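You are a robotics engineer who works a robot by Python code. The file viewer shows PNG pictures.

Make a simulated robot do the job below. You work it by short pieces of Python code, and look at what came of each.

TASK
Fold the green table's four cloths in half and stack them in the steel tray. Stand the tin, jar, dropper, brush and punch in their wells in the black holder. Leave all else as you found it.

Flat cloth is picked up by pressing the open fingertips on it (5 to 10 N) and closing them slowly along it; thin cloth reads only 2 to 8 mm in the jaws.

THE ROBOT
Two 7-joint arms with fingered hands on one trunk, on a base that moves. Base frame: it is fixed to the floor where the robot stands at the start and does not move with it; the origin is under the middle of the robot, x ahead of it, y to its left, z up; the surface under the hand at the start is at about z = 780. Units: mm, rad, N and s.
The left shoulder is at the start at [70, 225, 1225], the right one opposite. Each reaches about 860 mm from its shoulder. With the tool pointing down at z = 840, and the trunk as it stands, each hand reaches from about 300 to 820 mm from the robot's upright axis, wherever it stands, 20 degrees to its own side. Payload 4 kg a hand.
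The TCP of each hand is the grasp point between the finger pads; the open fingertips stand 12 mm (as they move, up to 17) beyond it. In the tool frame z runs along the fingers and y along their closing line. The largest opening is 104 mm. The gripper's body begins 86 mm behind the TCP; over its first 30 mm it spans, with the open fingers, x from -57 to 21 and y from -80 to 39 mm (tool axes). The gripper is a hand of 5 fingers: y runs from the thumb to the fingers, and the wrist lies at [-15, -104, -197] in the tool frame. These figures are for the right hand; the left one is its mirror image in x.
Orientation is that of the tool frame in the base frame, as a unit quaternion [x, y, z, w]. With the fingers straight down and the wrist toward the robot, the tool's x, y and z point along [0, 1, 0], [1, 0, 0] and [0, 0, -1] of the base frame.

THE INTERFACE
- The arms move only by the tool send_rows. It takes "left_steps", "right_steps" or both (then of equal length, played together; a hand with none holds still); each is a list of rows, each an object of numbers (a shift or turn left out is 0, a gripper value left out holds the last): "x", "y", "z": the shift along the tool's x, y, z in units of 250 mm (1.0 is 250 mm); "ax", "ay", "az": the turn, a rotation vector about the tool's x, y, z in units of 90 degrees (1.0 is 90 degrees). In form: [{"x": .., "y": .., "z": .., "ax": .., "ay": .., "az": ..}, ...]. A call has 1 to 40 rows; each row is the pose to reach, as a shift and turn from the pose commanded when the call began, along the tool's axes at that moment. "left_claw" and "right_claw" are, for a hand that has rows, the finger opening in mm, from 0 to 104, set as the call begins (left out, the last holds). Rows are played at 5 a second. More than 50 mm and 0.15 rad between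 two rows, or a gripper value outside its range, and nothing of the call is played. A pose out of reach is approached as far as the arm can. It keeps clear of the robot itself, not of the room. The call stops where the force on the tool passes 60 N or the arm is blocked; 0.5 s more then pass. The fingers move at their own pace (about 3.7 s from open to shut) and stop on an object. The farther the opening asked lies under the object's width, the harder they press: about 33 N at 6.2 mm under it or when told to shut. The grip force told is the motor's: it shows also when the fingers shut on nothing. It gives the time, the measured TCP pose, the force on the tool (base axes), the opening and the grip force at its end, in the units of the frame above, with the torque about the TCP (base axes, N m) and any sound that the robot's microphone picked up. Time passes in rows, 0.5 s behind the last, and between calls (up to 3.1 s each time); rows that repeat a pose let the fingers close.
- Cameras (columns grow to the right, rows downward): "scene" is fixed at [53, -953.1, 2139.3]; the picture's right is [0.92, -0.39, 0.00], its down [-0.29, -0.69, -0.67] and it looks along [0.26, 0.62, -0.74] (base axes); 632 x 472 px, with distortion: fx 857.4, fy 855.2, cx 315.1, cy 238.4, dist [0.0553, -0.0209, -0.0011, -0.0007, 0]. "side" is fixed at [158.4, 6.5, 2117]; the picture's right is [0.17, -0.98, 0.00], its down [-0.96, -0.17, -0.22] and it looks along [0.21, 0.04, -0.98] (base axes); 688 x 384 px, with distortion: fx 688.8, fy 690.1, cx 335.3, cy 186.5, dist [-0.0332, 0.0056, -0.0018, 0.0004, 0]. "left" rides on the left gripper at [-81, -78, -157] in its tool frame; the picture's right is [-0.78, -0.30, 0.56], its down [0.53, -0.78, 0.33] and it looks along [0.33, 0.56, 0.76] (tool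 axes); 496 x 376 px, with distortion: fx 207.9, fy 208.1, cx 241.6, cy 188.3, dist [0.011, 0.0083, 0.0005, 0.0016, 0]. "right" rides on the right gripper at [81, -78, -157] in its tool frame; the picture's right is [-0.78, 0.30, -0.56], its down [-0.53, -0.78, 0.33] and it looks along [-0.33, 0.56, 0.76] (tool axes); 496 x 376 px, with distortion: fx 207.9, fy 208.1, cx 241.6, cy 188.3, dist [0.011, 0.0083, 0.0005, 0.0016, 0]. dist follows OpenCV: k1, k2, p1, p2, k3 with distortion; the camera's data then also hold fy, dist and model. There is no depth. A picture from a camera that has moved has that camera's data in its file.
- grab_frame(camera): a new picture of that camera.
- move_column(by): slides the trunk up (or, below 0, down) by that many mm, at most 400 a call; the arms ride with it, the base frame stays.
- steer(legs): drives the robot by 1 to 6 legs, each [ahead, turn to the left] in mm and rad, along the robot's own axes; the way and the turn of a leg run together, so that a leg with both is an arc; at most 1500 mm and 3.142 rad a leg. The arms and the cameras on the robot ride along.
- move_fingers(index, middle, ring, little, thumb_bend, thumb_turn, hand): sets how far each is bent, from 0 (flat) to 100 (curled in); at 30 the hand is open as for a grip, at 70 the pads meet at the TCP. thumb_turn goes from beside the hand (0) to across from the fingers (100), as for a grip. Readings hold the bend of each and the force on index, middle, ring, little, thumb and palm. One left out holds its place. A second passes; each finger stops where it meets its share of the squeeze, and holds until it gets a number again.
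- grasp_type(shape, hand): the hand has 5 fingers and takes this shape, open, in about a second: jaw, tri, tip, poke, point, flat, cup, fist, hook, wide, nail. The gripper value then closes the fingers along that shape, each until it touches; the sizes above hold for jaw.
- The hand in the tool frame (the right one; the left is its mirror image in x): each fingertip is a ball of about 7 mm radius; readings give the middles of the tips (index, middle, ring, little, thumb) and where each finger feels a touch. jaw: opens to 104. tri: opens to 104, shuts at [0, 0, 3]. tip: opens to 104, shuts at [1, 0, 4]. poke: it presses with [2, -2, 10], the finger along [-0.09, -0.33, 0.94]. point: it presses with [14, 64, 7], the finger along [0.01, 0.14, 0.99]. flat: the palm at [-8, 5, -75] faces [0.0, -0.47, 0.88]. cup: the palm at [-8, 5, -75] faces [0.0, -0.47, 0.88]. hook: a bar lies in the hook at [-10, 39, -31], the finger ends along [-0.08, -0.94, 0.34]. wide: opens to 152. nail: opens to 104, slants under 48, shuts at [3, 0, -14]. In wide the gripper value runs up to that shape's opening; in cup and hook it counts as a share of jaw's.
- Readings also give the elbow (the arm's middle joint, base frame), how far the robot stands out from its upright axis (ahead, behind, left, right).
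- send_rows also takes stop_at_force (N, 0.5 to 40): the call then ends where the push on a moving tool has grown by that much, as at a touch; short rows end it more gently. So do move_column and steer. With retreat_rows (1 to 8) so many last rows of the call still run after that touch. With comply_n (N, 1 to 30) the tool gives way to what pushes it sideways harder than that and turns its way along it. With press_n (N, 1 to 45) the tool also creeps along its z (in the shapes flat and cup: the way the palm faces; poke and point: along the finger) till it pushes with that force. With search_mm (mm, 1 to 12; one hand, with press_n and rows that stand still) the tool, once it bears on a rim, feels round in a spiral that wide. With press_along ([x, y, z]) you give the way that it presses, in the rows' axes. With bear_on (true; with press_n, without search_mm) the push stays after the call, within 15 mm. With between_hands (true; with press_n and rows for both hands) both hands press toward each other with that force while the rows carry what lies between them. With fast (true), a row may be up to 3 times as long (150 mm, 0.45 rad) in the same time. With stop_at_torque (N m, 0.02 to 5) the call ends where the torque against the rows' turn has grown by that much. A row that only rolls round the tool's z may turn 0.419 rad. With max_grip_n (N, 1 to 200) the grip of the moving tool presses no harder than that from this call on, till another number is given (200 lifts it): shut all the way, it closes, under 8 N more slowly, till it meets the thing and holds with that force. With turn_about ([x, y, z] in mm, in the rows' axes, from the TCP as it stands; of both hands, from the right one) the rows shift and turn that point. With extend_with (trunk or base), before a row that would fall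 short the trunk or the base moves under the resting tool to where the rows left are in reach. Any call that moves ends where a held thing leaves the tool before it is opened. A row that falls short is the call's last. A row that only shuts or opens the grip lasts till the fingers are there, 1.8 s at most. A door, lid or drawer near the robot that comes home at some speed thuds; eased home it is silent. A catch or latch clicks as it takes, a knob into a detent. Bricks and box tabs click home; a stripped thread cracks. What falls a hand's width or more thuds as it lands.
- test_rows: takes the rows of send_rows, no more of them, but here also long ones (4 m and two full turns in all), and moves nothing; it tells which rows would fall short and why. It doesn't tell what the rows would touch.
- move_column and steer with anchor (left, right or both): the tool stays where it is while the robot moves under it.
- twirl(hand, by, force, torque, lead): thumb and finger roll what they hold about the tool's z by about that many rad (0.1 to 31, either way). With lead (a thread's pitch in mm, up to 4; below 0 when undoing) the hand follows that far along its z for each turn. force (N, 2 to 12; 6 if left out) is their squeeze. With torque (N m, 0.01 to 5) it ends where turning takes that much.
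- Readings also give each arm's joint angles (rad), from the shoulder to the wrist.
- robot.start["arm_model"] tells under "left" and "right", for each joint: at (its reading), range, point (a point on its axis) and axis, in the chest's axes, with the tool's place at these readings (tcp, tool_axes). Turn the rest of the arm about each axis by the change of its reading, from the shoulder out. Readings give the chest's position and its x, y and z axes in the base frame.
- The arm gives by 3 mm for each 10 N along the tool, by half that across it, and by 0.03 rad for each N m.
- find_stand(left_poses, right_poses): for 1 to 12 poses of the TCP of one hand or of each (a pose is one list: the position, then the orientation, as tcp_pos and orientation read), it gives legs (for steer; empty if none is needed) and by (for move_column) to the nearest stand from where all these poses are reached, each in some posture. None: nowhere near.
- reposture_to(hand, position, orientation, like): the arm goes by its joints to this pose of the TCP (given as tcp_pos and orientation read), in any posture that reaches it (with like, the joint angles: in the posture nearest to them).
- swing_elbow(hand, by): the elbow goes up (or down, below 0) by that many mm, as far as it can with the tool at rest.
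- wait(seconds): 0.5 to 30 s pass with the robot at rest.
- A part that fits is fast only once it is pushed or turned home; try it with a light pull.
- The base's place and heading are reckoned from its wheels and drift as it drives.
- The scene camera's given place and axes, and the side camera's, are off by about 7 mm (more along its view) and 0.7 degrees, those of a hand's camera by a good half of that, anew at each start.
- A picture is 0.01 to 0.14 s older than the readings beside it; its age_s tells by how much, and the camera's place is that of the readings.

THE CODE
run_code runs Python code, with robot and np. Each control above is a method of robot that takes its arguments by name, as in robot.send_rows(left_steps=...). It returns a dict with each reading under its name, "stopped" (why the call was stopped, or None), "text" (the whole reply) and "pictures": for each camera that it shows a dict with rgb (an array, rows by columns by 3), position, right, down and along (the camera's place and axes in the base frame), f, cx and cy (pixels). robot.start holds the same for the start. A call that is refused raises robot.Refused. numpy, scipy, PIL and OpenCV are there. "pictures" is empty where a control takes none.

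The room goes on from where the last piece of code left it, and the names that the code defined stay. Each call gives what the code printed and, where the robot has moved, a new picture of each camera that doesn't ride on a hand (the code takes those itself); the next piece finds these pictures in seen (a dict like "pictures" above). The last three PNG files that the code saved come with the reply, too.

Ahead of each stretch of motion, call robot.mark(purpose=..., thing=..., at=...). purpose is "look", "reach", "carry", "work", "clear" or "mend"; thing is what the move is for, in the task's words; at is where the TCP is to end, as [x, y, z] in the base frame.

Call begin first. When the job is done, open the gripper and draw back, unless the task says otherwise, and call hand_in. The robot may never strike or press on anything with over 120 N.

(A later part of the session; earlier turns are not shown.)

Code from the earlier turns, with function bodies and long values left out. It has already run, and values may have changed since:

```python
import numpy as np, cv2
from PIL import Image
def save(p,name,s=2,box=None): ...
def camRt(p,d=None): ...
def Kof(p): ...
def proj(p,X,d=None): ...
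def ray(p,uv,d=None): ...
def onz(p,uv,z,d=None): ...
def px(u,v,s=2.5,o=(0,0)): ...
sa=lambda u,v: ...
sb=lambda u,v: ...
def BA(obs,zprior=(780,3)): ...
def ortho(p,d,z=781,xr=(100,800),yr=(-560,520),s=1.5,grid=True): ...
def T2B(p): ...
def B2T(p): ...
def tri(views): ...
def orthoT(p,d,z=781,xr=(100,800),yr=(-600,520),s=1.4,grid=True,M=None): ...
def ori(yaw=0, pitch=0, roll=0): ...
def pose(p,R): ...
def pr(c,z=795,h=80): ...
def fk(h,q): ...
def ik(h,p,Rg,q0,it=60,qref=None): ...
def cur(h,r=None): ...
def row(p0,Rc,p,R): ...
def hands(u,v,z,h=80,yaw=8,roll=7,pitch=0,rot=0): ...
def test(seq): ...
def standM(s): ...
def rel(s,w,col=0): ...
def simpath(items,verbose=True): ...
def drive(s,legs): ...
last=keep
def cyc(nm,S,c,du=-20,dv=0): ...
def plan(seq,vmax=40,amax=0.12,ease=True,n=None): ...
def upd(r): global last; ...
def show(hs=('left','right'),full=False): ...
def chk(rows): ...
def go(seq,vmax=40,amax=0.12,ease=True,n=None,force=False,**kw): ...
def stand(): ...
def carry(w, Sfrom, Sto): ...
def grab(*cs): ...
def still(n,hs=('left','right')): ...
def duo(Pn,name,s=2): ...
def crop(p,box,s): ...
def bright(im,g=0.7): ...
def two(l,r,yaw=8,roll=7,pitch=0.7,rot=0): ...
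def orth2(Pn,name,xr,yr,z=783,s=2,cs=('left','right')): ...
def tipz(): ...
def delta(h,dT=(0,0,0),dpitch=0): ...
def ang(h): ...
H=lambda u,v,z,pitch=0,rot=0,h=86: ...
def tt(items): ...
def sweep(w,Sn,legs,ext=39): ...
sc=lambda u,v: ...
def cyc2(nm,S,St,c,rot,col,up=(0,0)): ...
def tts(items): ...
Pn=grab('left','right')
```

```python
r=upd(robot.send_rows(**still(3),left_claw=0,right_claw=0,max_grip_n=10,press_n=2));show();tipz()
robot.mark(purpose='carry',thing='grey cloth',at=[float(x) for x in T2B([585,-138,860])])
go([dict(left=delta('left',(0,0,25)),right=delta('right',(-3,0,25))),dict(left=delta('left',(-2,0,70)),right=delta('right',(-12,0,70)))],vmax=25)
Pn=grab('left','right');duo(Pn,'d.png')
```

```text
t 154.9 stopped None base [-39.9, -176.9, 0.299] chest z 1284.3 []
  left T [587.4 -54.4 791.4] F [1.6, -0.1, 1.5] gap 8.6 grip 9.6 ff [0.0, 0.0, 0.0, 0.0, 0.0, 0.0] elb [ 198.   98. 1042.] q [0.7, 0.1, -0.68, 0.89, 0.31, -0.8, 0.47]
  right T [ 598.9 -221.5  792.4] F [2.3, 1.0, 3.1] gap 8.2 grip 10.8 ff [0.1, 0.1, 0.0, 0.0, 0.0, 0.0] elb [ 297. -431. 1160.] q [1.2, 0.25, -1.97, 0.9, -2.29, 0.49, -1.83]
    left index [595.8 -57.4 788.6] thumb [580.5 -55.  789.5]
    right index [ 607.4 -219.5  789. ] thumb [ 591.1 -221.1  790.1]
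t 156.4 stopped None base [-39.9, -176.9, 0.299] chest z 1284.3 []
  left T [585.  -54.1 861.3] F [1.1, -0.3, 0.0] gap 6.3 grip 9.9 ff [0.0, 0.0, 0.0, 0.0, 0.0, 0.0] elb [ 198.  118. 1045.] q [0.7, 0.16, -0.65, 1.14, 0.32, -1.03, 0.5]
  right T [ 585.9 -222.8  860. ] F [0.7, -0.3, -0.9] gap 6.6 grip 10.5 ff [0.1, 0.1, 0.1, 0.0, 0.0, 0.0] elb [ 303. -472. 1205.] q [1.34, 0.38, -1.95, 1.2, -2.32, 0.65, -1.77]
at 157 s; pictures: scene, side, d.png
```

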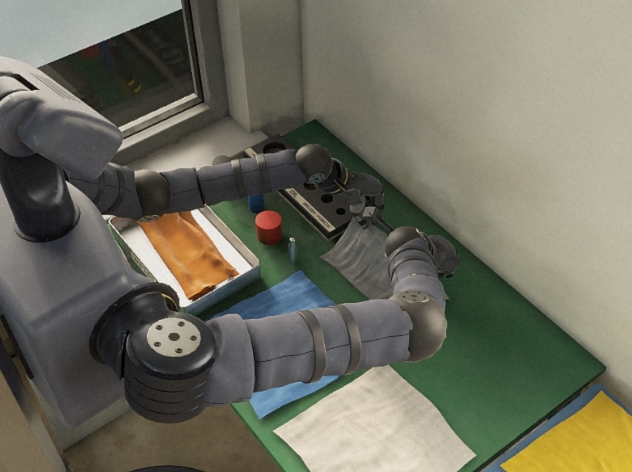

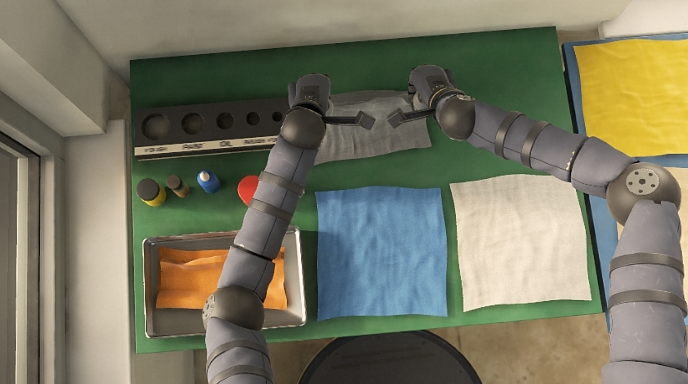

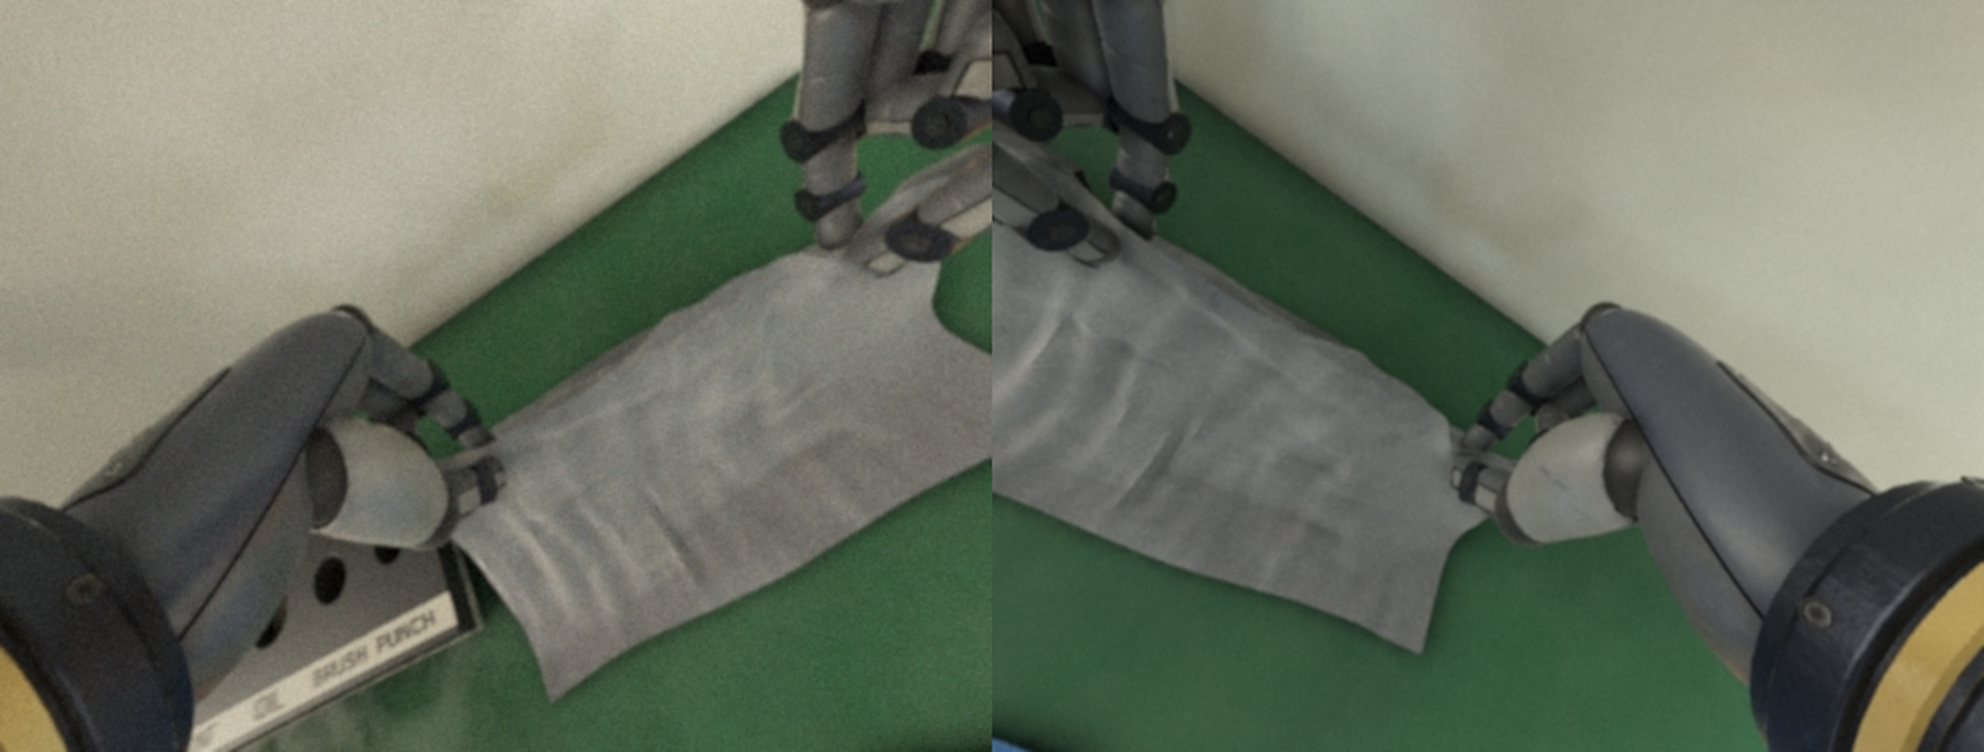

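```python
print(stand())
```

```text
(np.float64(-84.46559971138194), np.float64(-160.4717497424285), np.float64(2.081438074411612))
at 157 s; pictures: none, as the robot has not moved
```

```python
S=stand();St=(S[0],S[1],27)
for u,z in [(380,1010),(345,1010),(330,990),(320,985)]:
    w=carry(H(u,170,z),S,St)
    print(u,z,{h:B2T(w[h][0]).round() for h in w})
    print(tts([('a',S,H(570,-138,930),60),('up',S,w,60),('hov',St,H(385,170,930),60),('t1',St,H(385,170,900),60),('t2',St,H(300,170,870),60),('t3',St,H(235,170,812,pitch=8),60)]))
w=carry(H(345,170,1010),S,St)
simpath([('a',S,H(570,-138,930),60),('up',S,w,60),('hov',St,H(385,170,930),60),('t1',St,H(385,170,900),60),('t2',St,H(300,170,870),60),('t3',St,H(235,170,812,pitch=8),60)])
```

```text
380 1010 {'left': array([ 512.,   22., 1010.]), 'right': array([ 440., -134., 1010.])}
['every row is in reach']
345 1010 {'left': array([ 480.,   36., 1010.]), 'right': array([ 408., -120., 1010.])}
['every row is in reach']
330 990 {'left': array([467.,  43., 990.]), 'right': array([ 394., -113.,  990.])}
['every row is in reach']
320 985 {'left': array([458.,  47., 985.]), 'right': array([ 385., -109.,  985.])}
['every row is in reach']
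a          | l e0 elb[ 201.  135. 1051.] q[ 0.7  0.2 -0.6  1.4  0.4 -1.2  0.5] | r e0 elb[ 301. -499. 1247.] q[ 1.5  0.5 -1.9  1.4 -2.3  0.8 -1.8]
up         | l e0 elb[ 155.  245. 1071.] q[ 0.6  0.6 -0.5  1.8  0.9 -1.4  0.1] | r e0 elb[ 322. -420. 1269.] q[ 1.5  0.2 -1.8  1.9 -2.3  1.6 -1. ]
hov        | l e0 elb[ -19.  283. 1053.] q[ 0.6  0.5 -0.5  1.5  0.8 -1.2 -0. ] | r e0 elb[ 391. -232. 1229.] q[ 1.4  0.2 -1.9  1.7 -2.4  1.4 -1. ]
t1         | l e0 elb[ -23.  276. 1045.] q[ 0.6  0.5 -0.5  1.5  0.8 -1.1 -0.1] | r e0 elb[ 386. -229. 1212.] q[ 1.4  0.2 -1.9  1.7 -2.5  1.4 -1. ]
t2         | l e0 elb[-111.  285. 1033.] q[ 0.3  0.6 -0.5  1.7  0.9 -1.1 -0. ] | r e0 elb[ 364. -197. 1179.] q[ 1.3  0.1 -2.   1.7 -2.5  1.6 -0.8]
t3         | l e0 elb[-199.  272. 1033.] q[ 0.   0.7 -0.4  1.8  0.9 -0.7 -0.2] | r e0 elb[ 310. -153. 1125.] q[ 1.1 -0.1 -2.1  1.6 -2.7  1.7 -0.6]
at 157 s; pictures: scene, side
```

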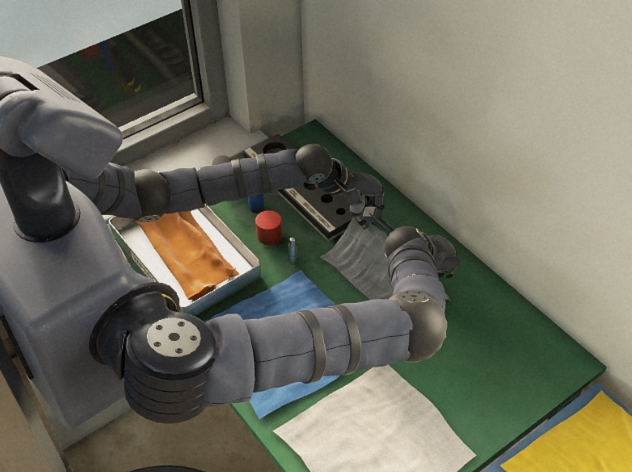

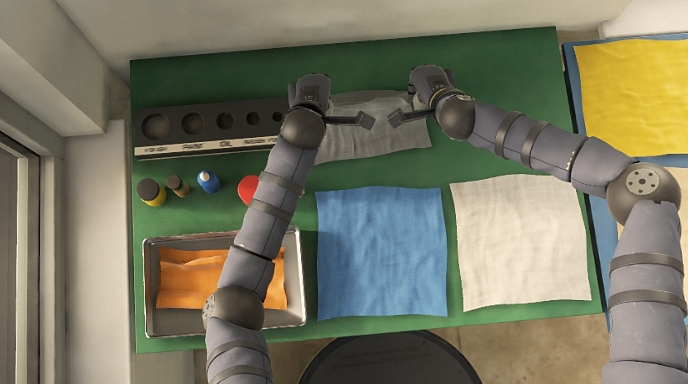

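```python
w=carry(H(365,170,1005,h=84.5),S,St)
robot.mark(purpose='carry',thing='grey cloth',at=[float(x) for x in T2B([365,170,1005])])
go([H(572,-136,935,h=84.5),H(520,-100,995,rot=-12,h=84.5),w],vmax=35,amax=0.09)
Pa=grab('left','right','scene');duo(Pa,'d.png');save(Pa['scene'],'a.png')
```

```text
t 159.2 stopped None base [-39.9, -176.9, 0.299] chest z 1286.7 []
  left T [ 498.5   26.8 1004.7] F [0.7, -0.9, 0.9] gap 6.3 grip 10.3 ff [0.1, 0.0, 0.0, 0.1, 0.0, 0.0] elb [ 168.  231. 1072.] q [0.68, 0.52, -0.48, 1.68, 0.88, -1.39, 0.06]
  right T [ 426.3 -125.9 1004.7] F [-0.2, 0.6, 0.1] gap 6.9 grip 9.7 ff [0.0, 0.0, 0.2, 0.0, 0.1, 0.0] elb [ 323. -423. 1275.] q [1.55, 0.23, -1.82, 1.84, -2.28, 1.57, -0.98]
at 159 s; pictures: scene, side, d.png, a.png
```

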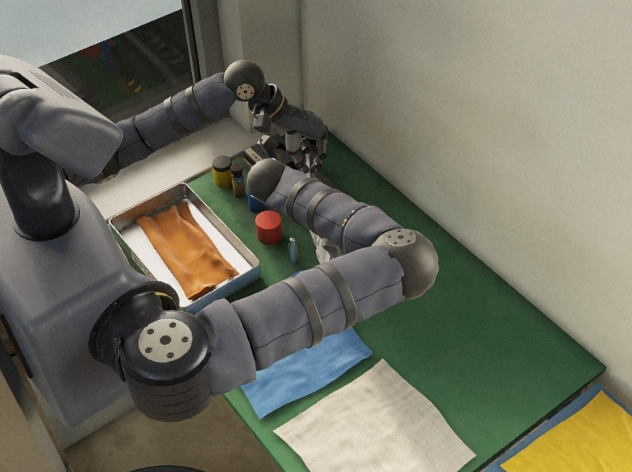

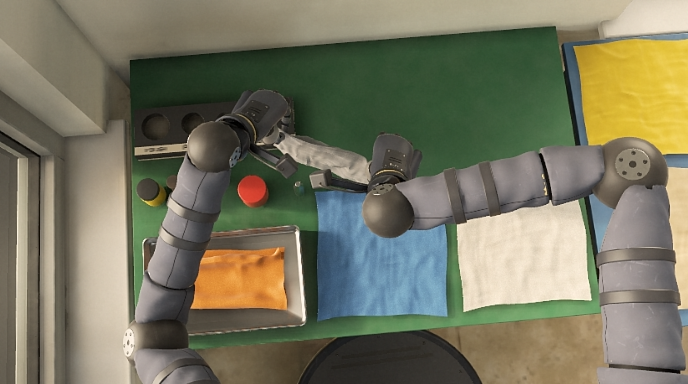

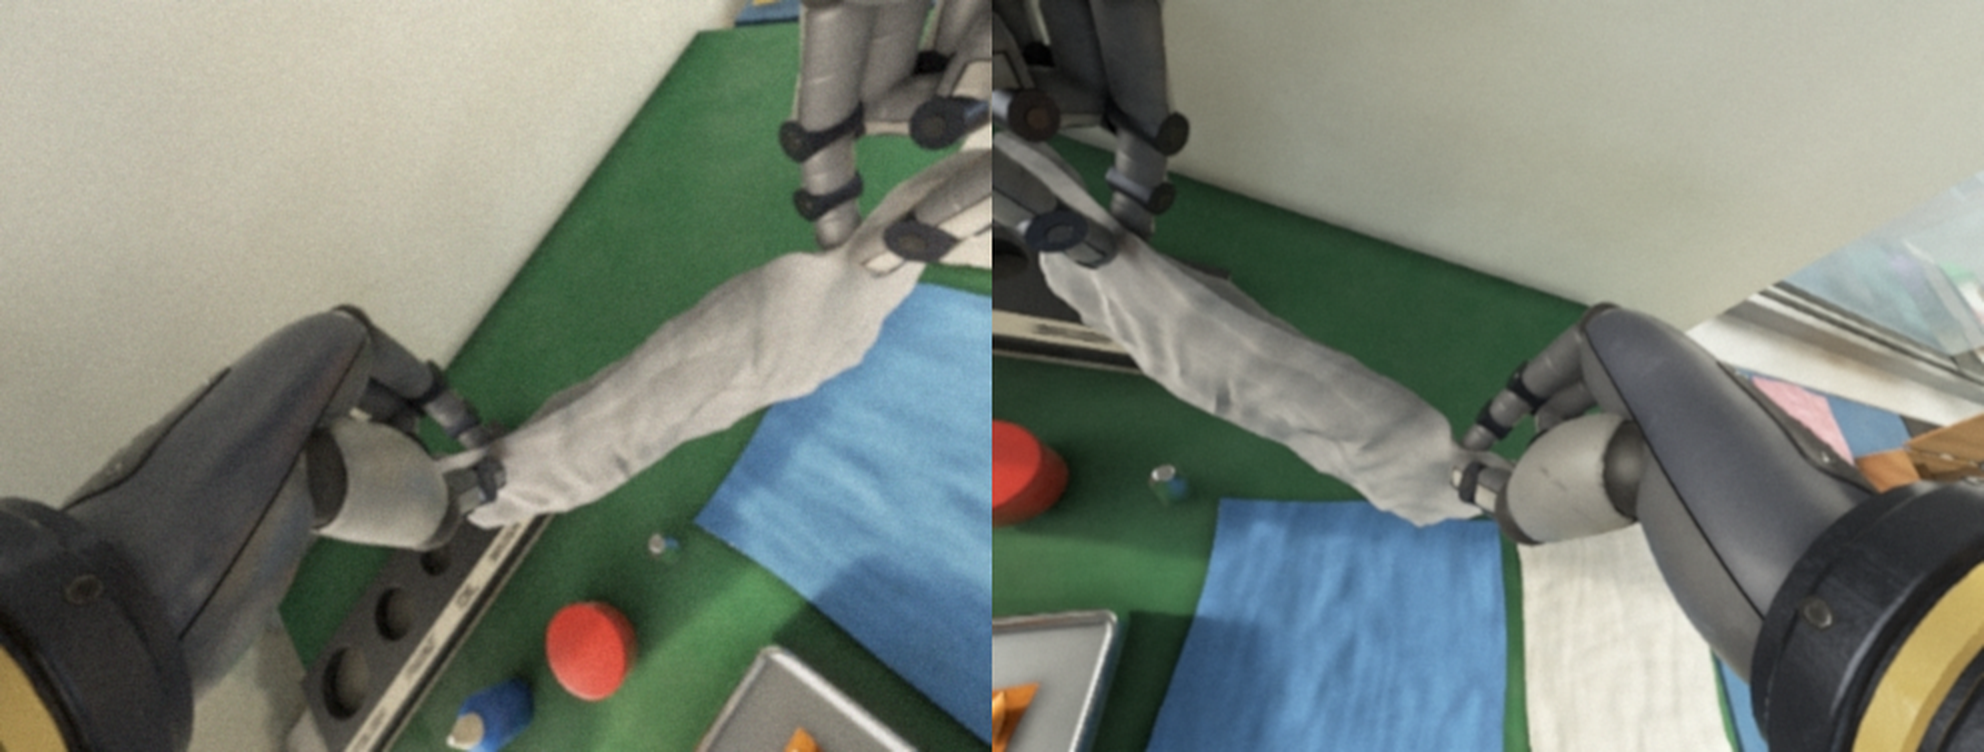

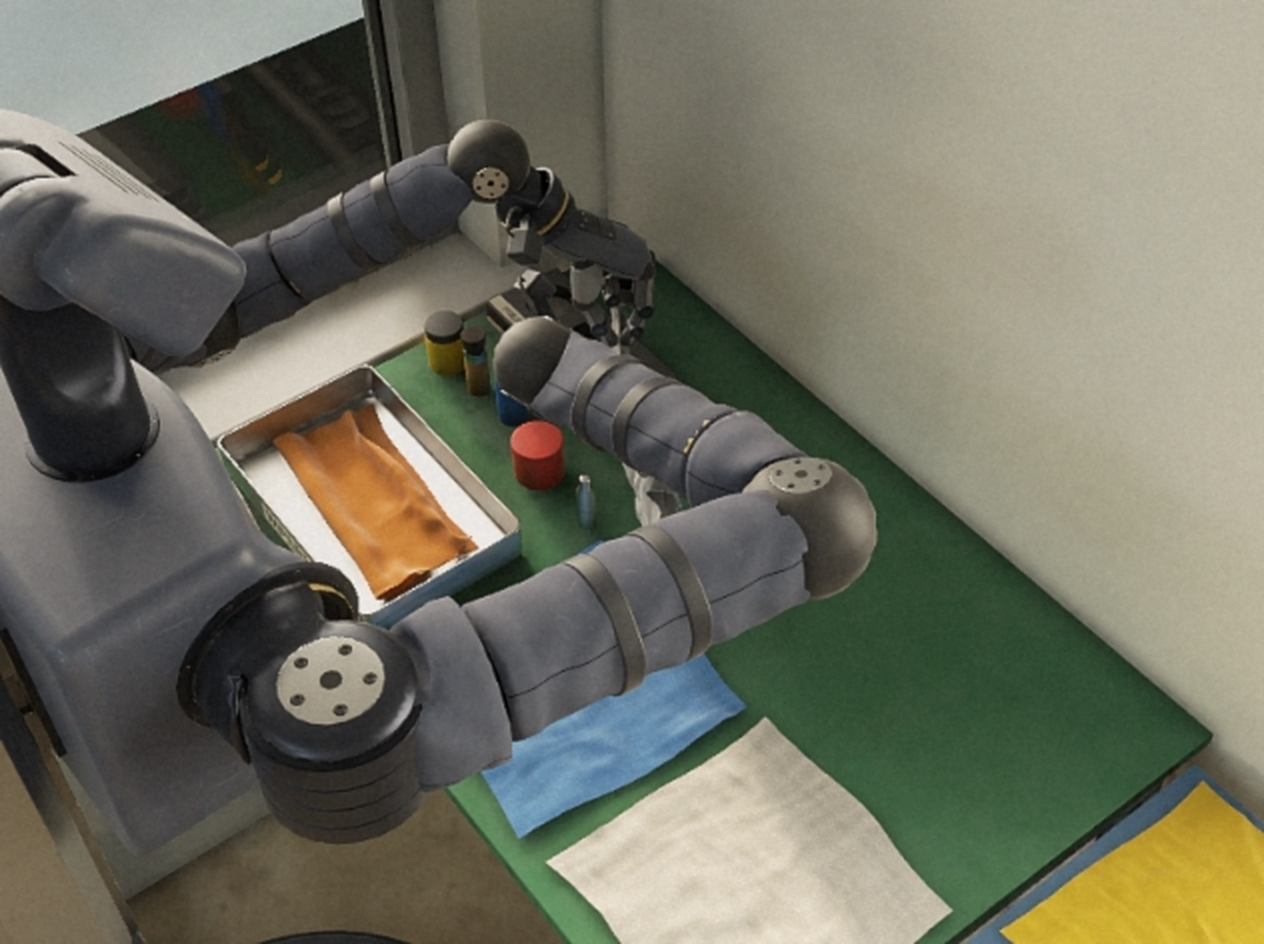

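```python
r=upd(robot.steer(legs=[[0,float(np.radians(27-stand()[2]))]]));show();print(stand())
Pa=grab('left','right','scene','side');duo(Pa,'d.png');save(Pa['scene'],'a.png',3,(100,100,400,340));save(Pa['side'],'b.png',4,(120,130,400,360))
```

```text
t 162.4 stopped None base [-38.9, -177.0, 0.748] chest z 1286.7 []
  left T [ 362.8  259.2 1004.9] F [0.1, 0.7, 0.6] gap 6.3 grip 9.7 ff [0.0, 0.1, 0.0, 0.0, 0.0, 0.0] elb [ -24.  302. 1072.] q [0.69, 0.52, -0.48, 1.67, 0.88, -1.39, 0.06]
  right T [ 363.3   90.  1004.5] F [0.6, 1.2, -1.1] gap 6.9 grip 10.1 ff [0.0, 0.1, 0.0, 0.1, 0.0, 0.1] elb [ 397. -223. 1275.] q [1.55, 0.23, -1.82, 1.84, -2.28, 1.57, -0.98]
(np.float64(-83.52586630266111), np.float64(-160.82798157780252), np.float64(27.807243075785575))
at 163 s; pictures: scene, side, d.png, a.png, b.png
```

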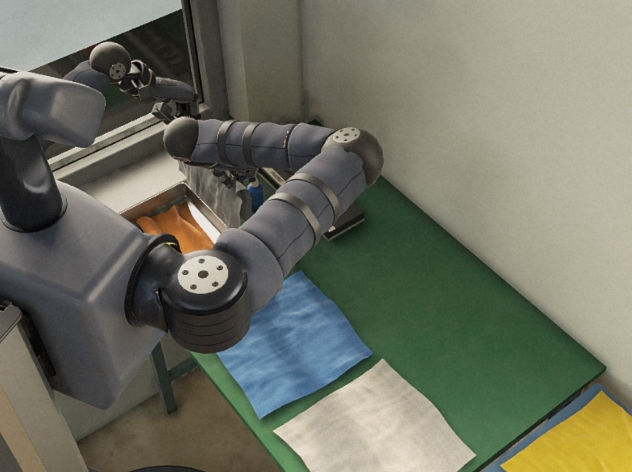

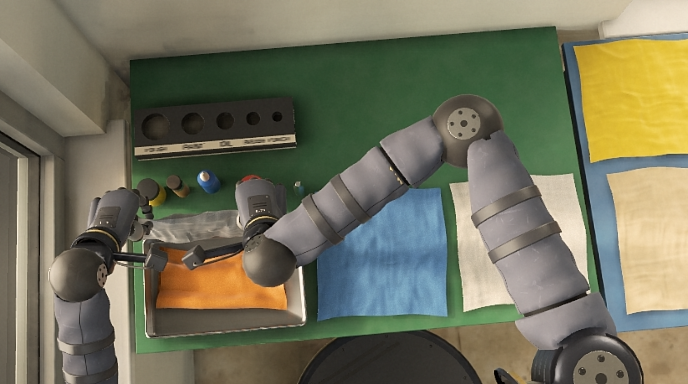

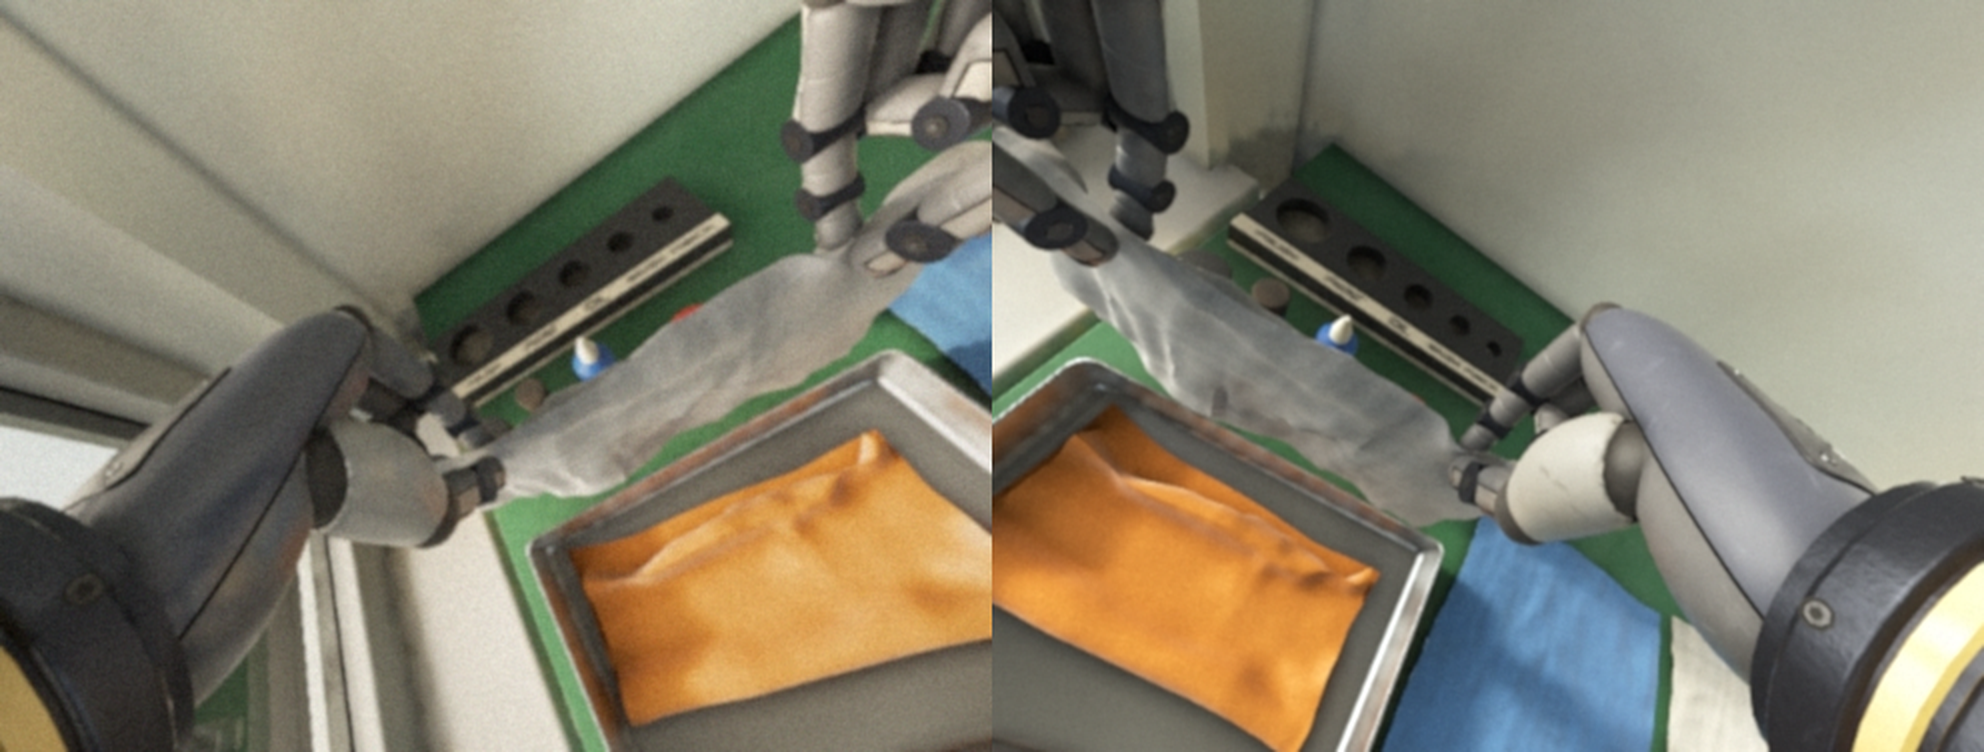

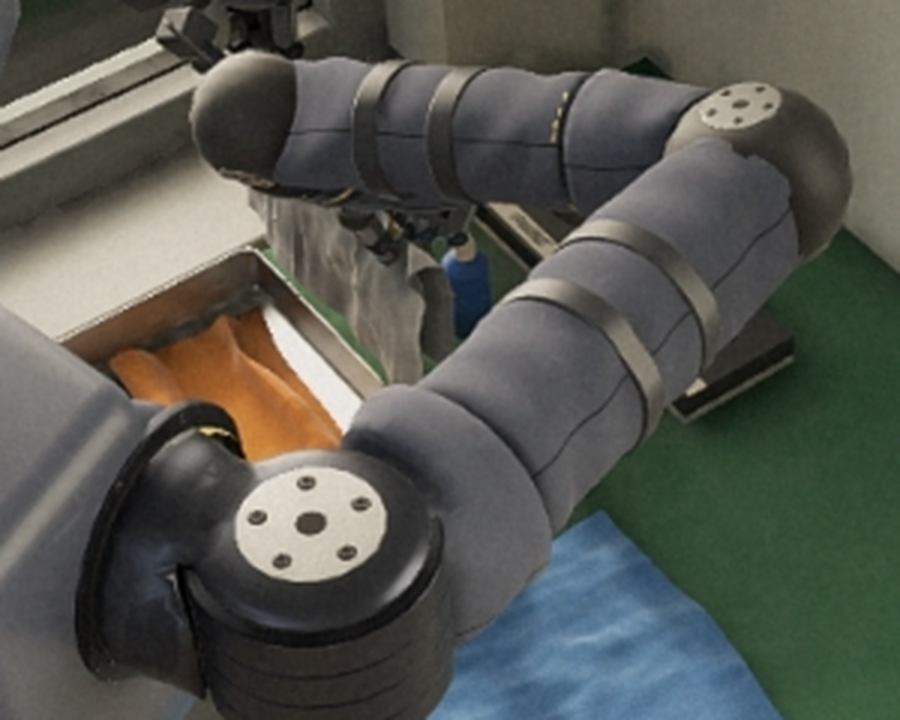

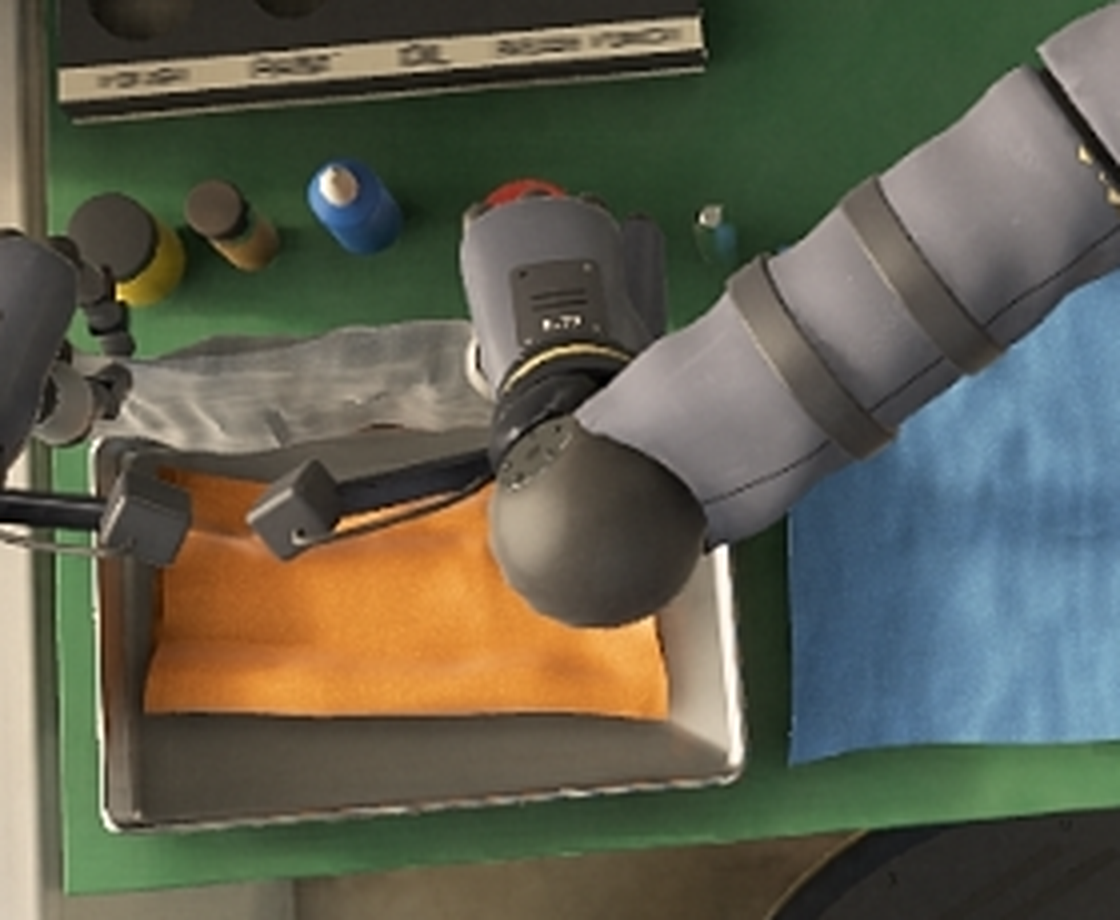

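```python
show();print(stand())
Pa=grab('left','right','scene','side')
orth2(Pa,'o.png',(160,420),(-10,350),z=818,s=2.5)
orth2(Pa,'p.png',(160,420),(-10,350),z=788,s=2.5)
save(Pa['scene'],'a.png',8,(170,150,280,250))
```

```text
t 162.4 stopped None base [-38.9, -177.0, 0.748] chest z 1286.7 []
  left T [ 362.8  259.2 1004.9] F [0.1, 0.7, 0.6] gap 6.3 grip 9.7 ff [0.0, 0.1, 0.0, 0.0, 0.0, 0.0] elb [ -24.  302. 1072.] q [0.69, 0.52, -0.48, 1.67, 0.88, -1.39, 0.06]
  right T [ 363.3   90.  1004.5] F [0.6, 1.2, -1.1] gap 6.9 grip 10.1 ff [0.0, 0.1, 0.0, 0.1, 0.0, 0.1] elb [ 397. -223. 1275.] q [1.55, 0.23, -1.82, 1.84, -2.28, 1.57, -0.98]
(np.float64(-83.52586630266111), np.float64(-160.82798157780252), np.float64(27.807243075785575))
at 165 s; pictures: o.png, p.png, a.png
```

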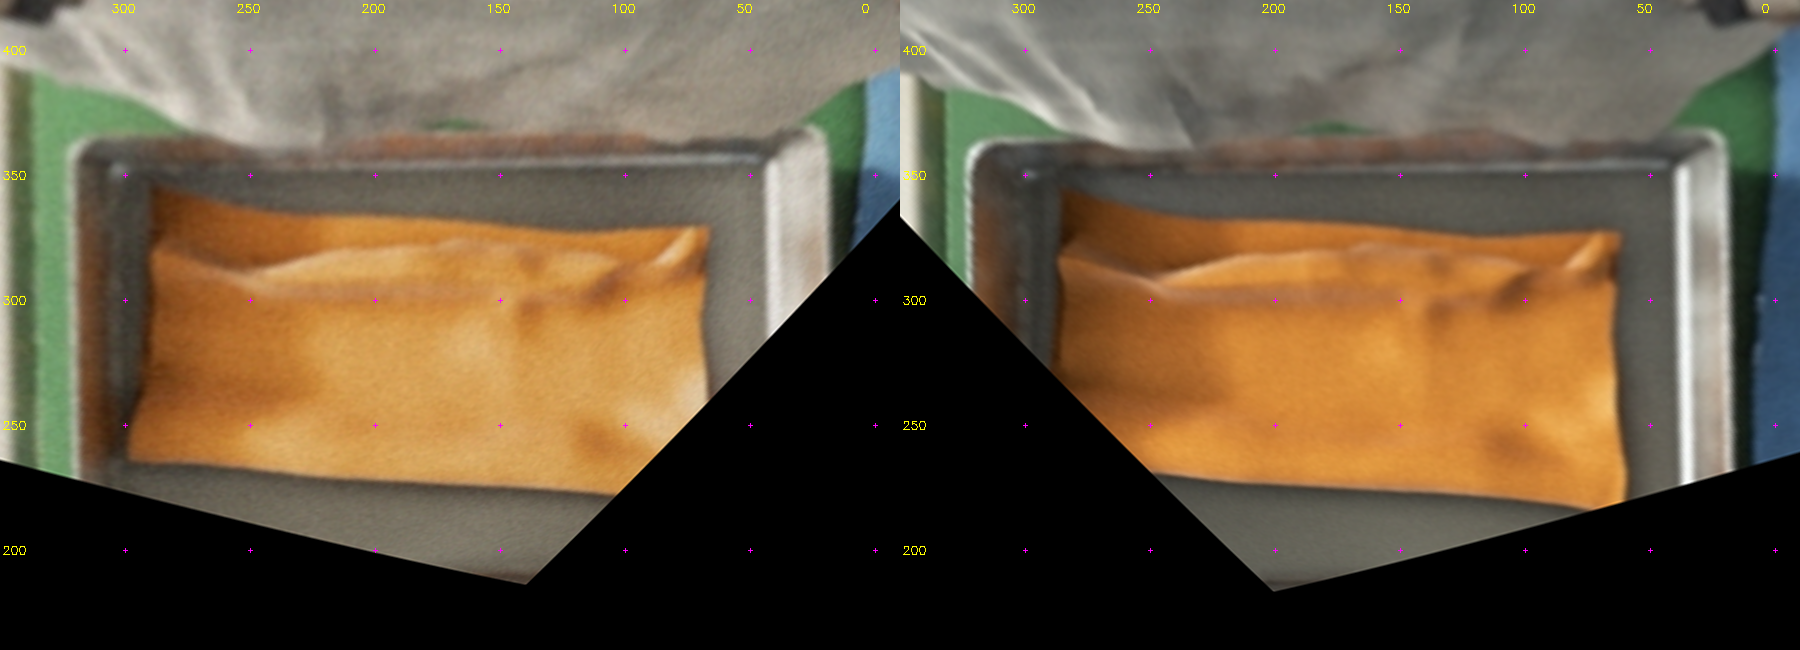

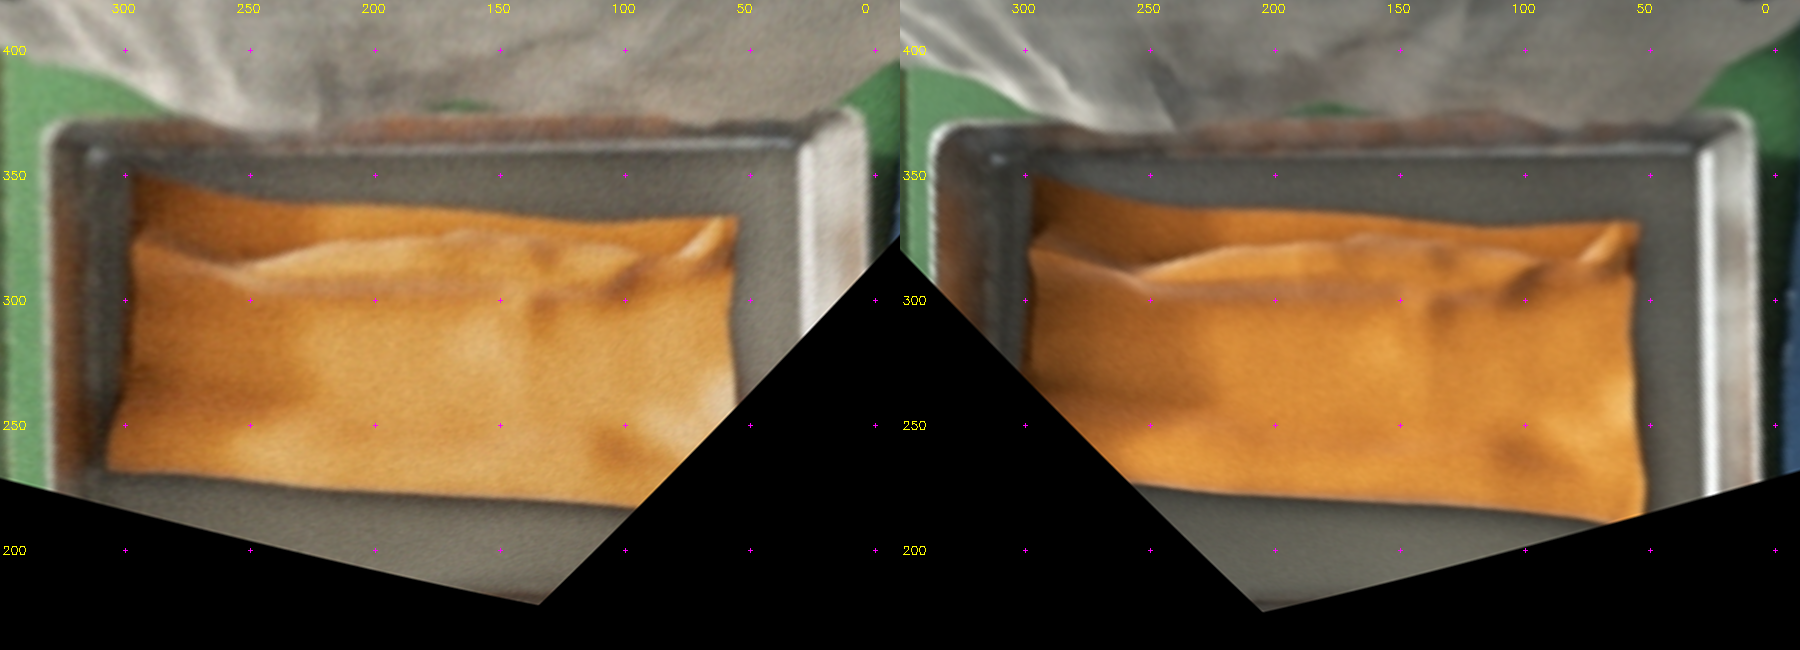

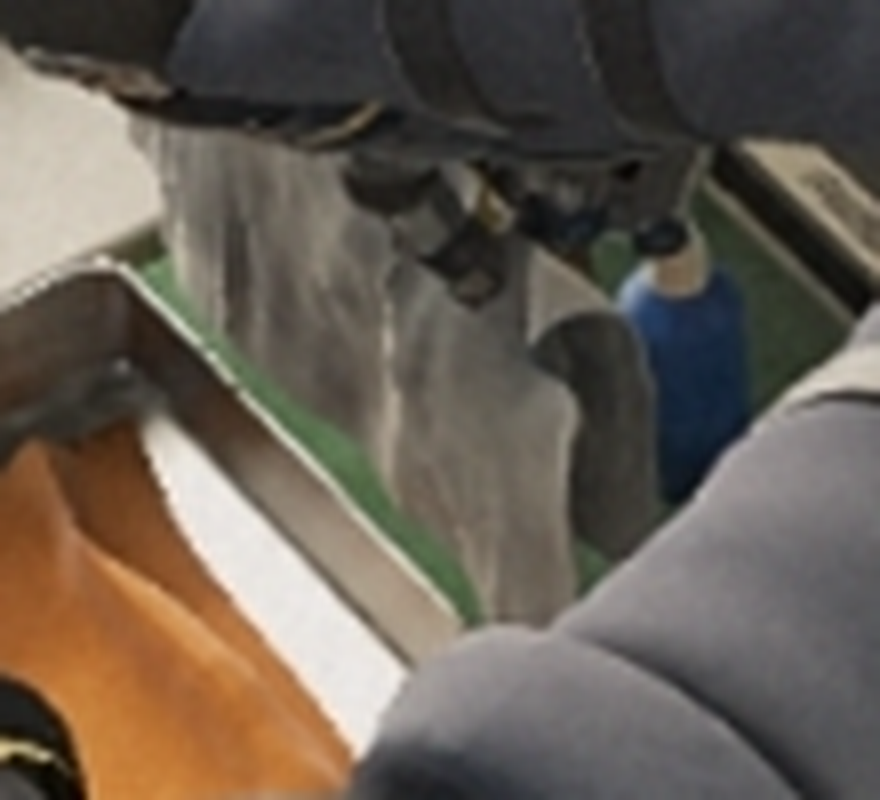

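```python
robot.mark(purpose='carry',thing='grey cloth',at=[float(x) for x in T2B([248,172,812])])
hh=84.5
seq=[H(384,172,950,h=hh),H(385,172,903,h=hh),H(345,172,880,h=hh,pitch=3),H(305,172,858,h=hh,pitch=8)]
print(chk(plan(seq+[H(275,172,835,h=hh,pitch=12),H(248,172,812,h=hh,pitch=16)],25,0.09)))
go(seq,vmax=22,amax=0.09)
Pa=grab('left','right','scene','side');duo(Pa,'d.png');save(Pa['side'],'b.png',4,(120,170,340,360))
```

```text
True
t 168.2 stopped None base [-38.9, -177.0, 0.748] chest z 1286.7 []
  left T [304.7 257.1 857.9] F [1.4, -0.7, 1.0] gap 6.3 grip 10.3 ff [0.0, 0.1, 0.1, 0.0, 0.1, 0.0] elb [-134.  273. 1024.] q [0.26, 0.6, -0.44, 1.68, 0.87, -0.89, -0.15]
  right T [304.7  87.8 857.9] F [0.4, -0.3, 0.2] gap 6.9 grip 10.0 ff [0.0, 0.1, 0.0, 0.0, 0.2, 0.1] elb [ 354. -173. 1174.] q [1.25, 0.03, -2.07, 1.69, -2.64, 1.62, -0.7]
at 168 s; pictures: scene, side, d.png, b.png
```

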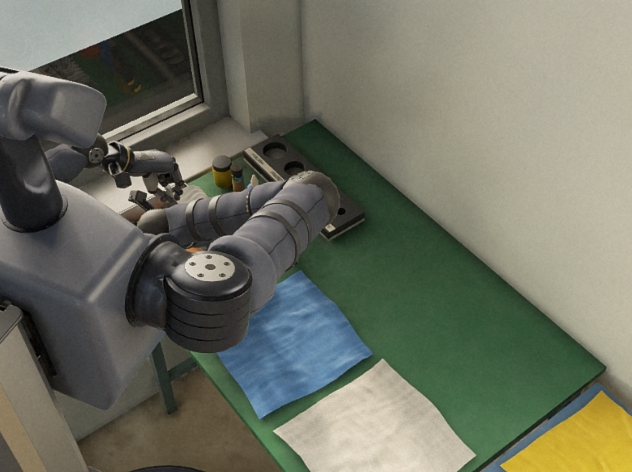

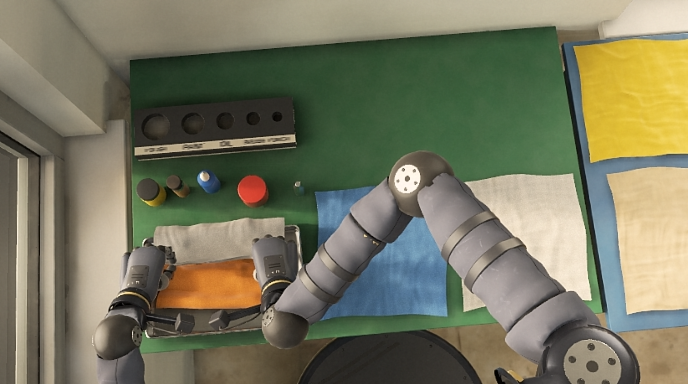

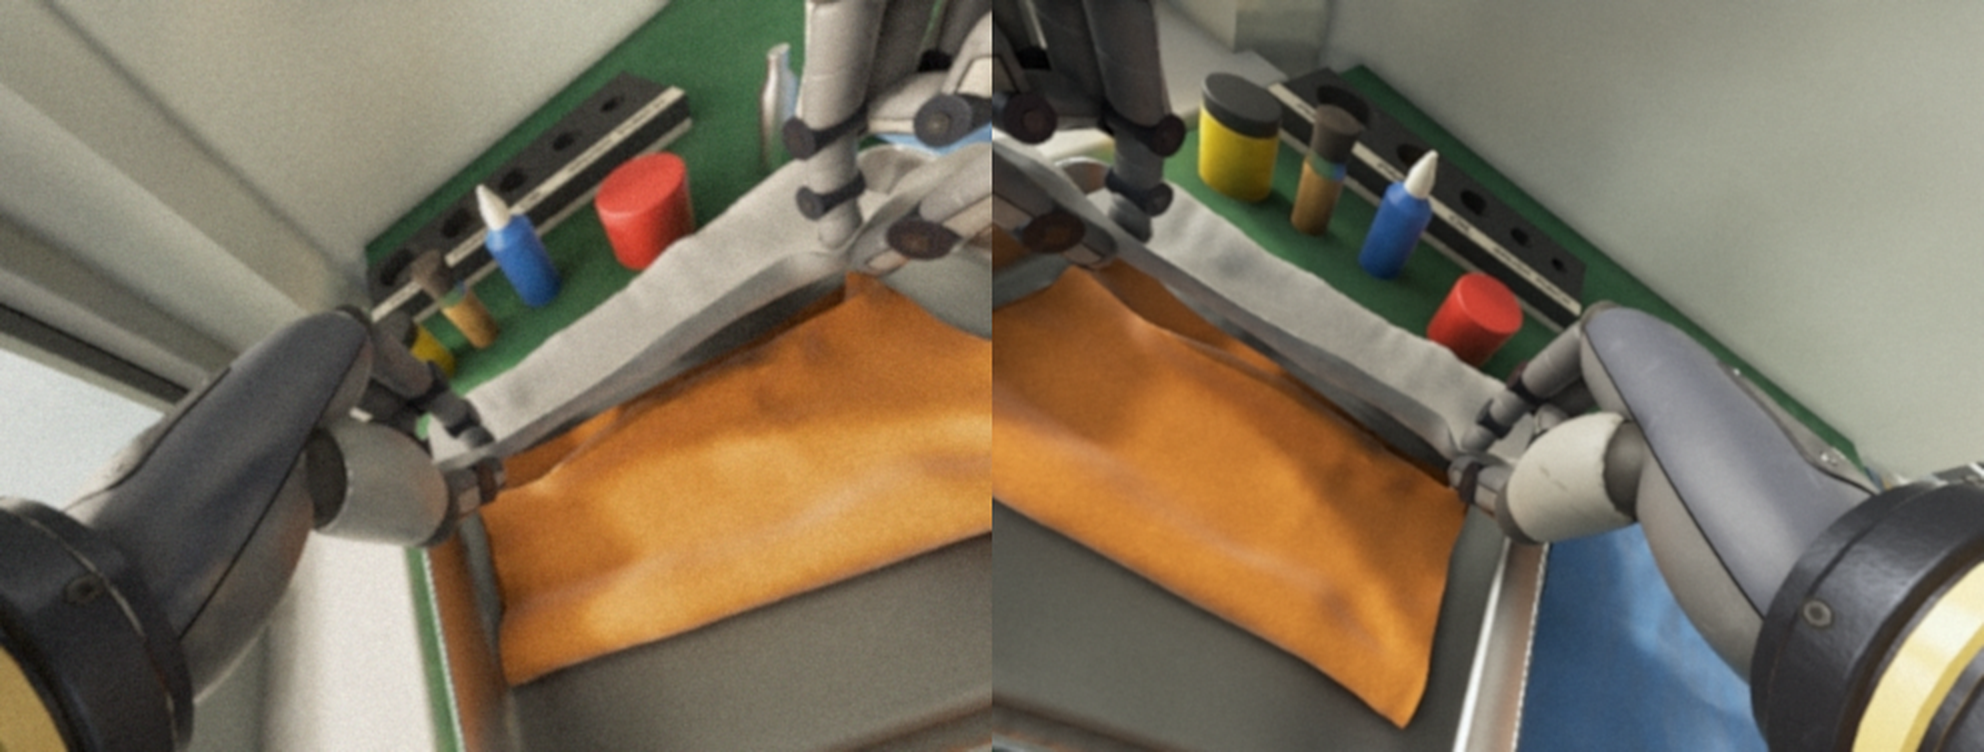

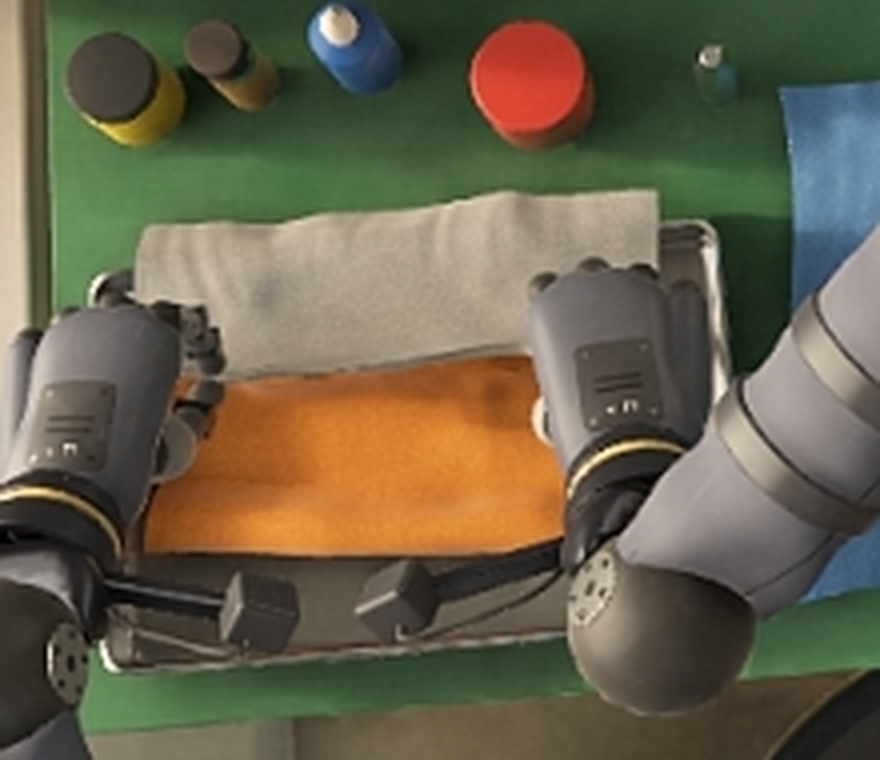

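```python
print(last['left_fingertips'],last['right_fingertips'])
go([H(275,173,838,h=hh,pitch=13),H(246,173,814,h=hh,pitch=18)],vmax=18,amax=0.09,stop_at_force=None) if False else go([H(275,173,838,h=hh,pitch=13),H(246,173,814,h=hh,pitch=18)],vmax=18,amax=0.09)
Pa=grab('left','right','scene','side');duo(Pa,'d.png');save(Pa['side'],'b.png',4,(120,170,340,360));orth2(Pa,'p.png',(160,420),(-10,350),z=797,s=2.5)
```

```text
[[-2.3, 8.5, 3.1], [8.3, -1.9, -58.7], [24.9, -3.7, -64.8], [36.6, -5.6, -70.6], [-0.7, -6.9, 1.9]] [[0.8, 6.6, 2.6], [-9.5, -1.6, -59.8], [-24.8, -4.2, -65.6], [-37.9, -4.6, -70.3], [0.6, -7.8, 2.3]]
t 170.2 stopped None base [-38.9, -177.0, 0.748] chest z 1286.7 []
  left T [245.5 257.6 813.8] F [0.6, 0.2, 1.4] gap 6.3 grip 9.8 ff [0.0, 0.1, 0.1, 0.1, 0.0, 0.0] elb [-212.  264. 1031.] q [-0.01, 0.71, -0.4, 1.71, 1.1, -0.52, -0.41]
  right T [246.2  89.2 814.4] F [0.6, 0.5, -0.5] gap 6.9 grip 10.1 ff [0.0, 0.0, 0.0, 0.1, 0.0, 0.0] elb [ 292. -145. 1106.] q [1.01, -0.14, -2.14, 1.54, -2.86, 1.83, -0.64]
at 170 s; pictures: scene, side, d.png, b.png, p.png
```

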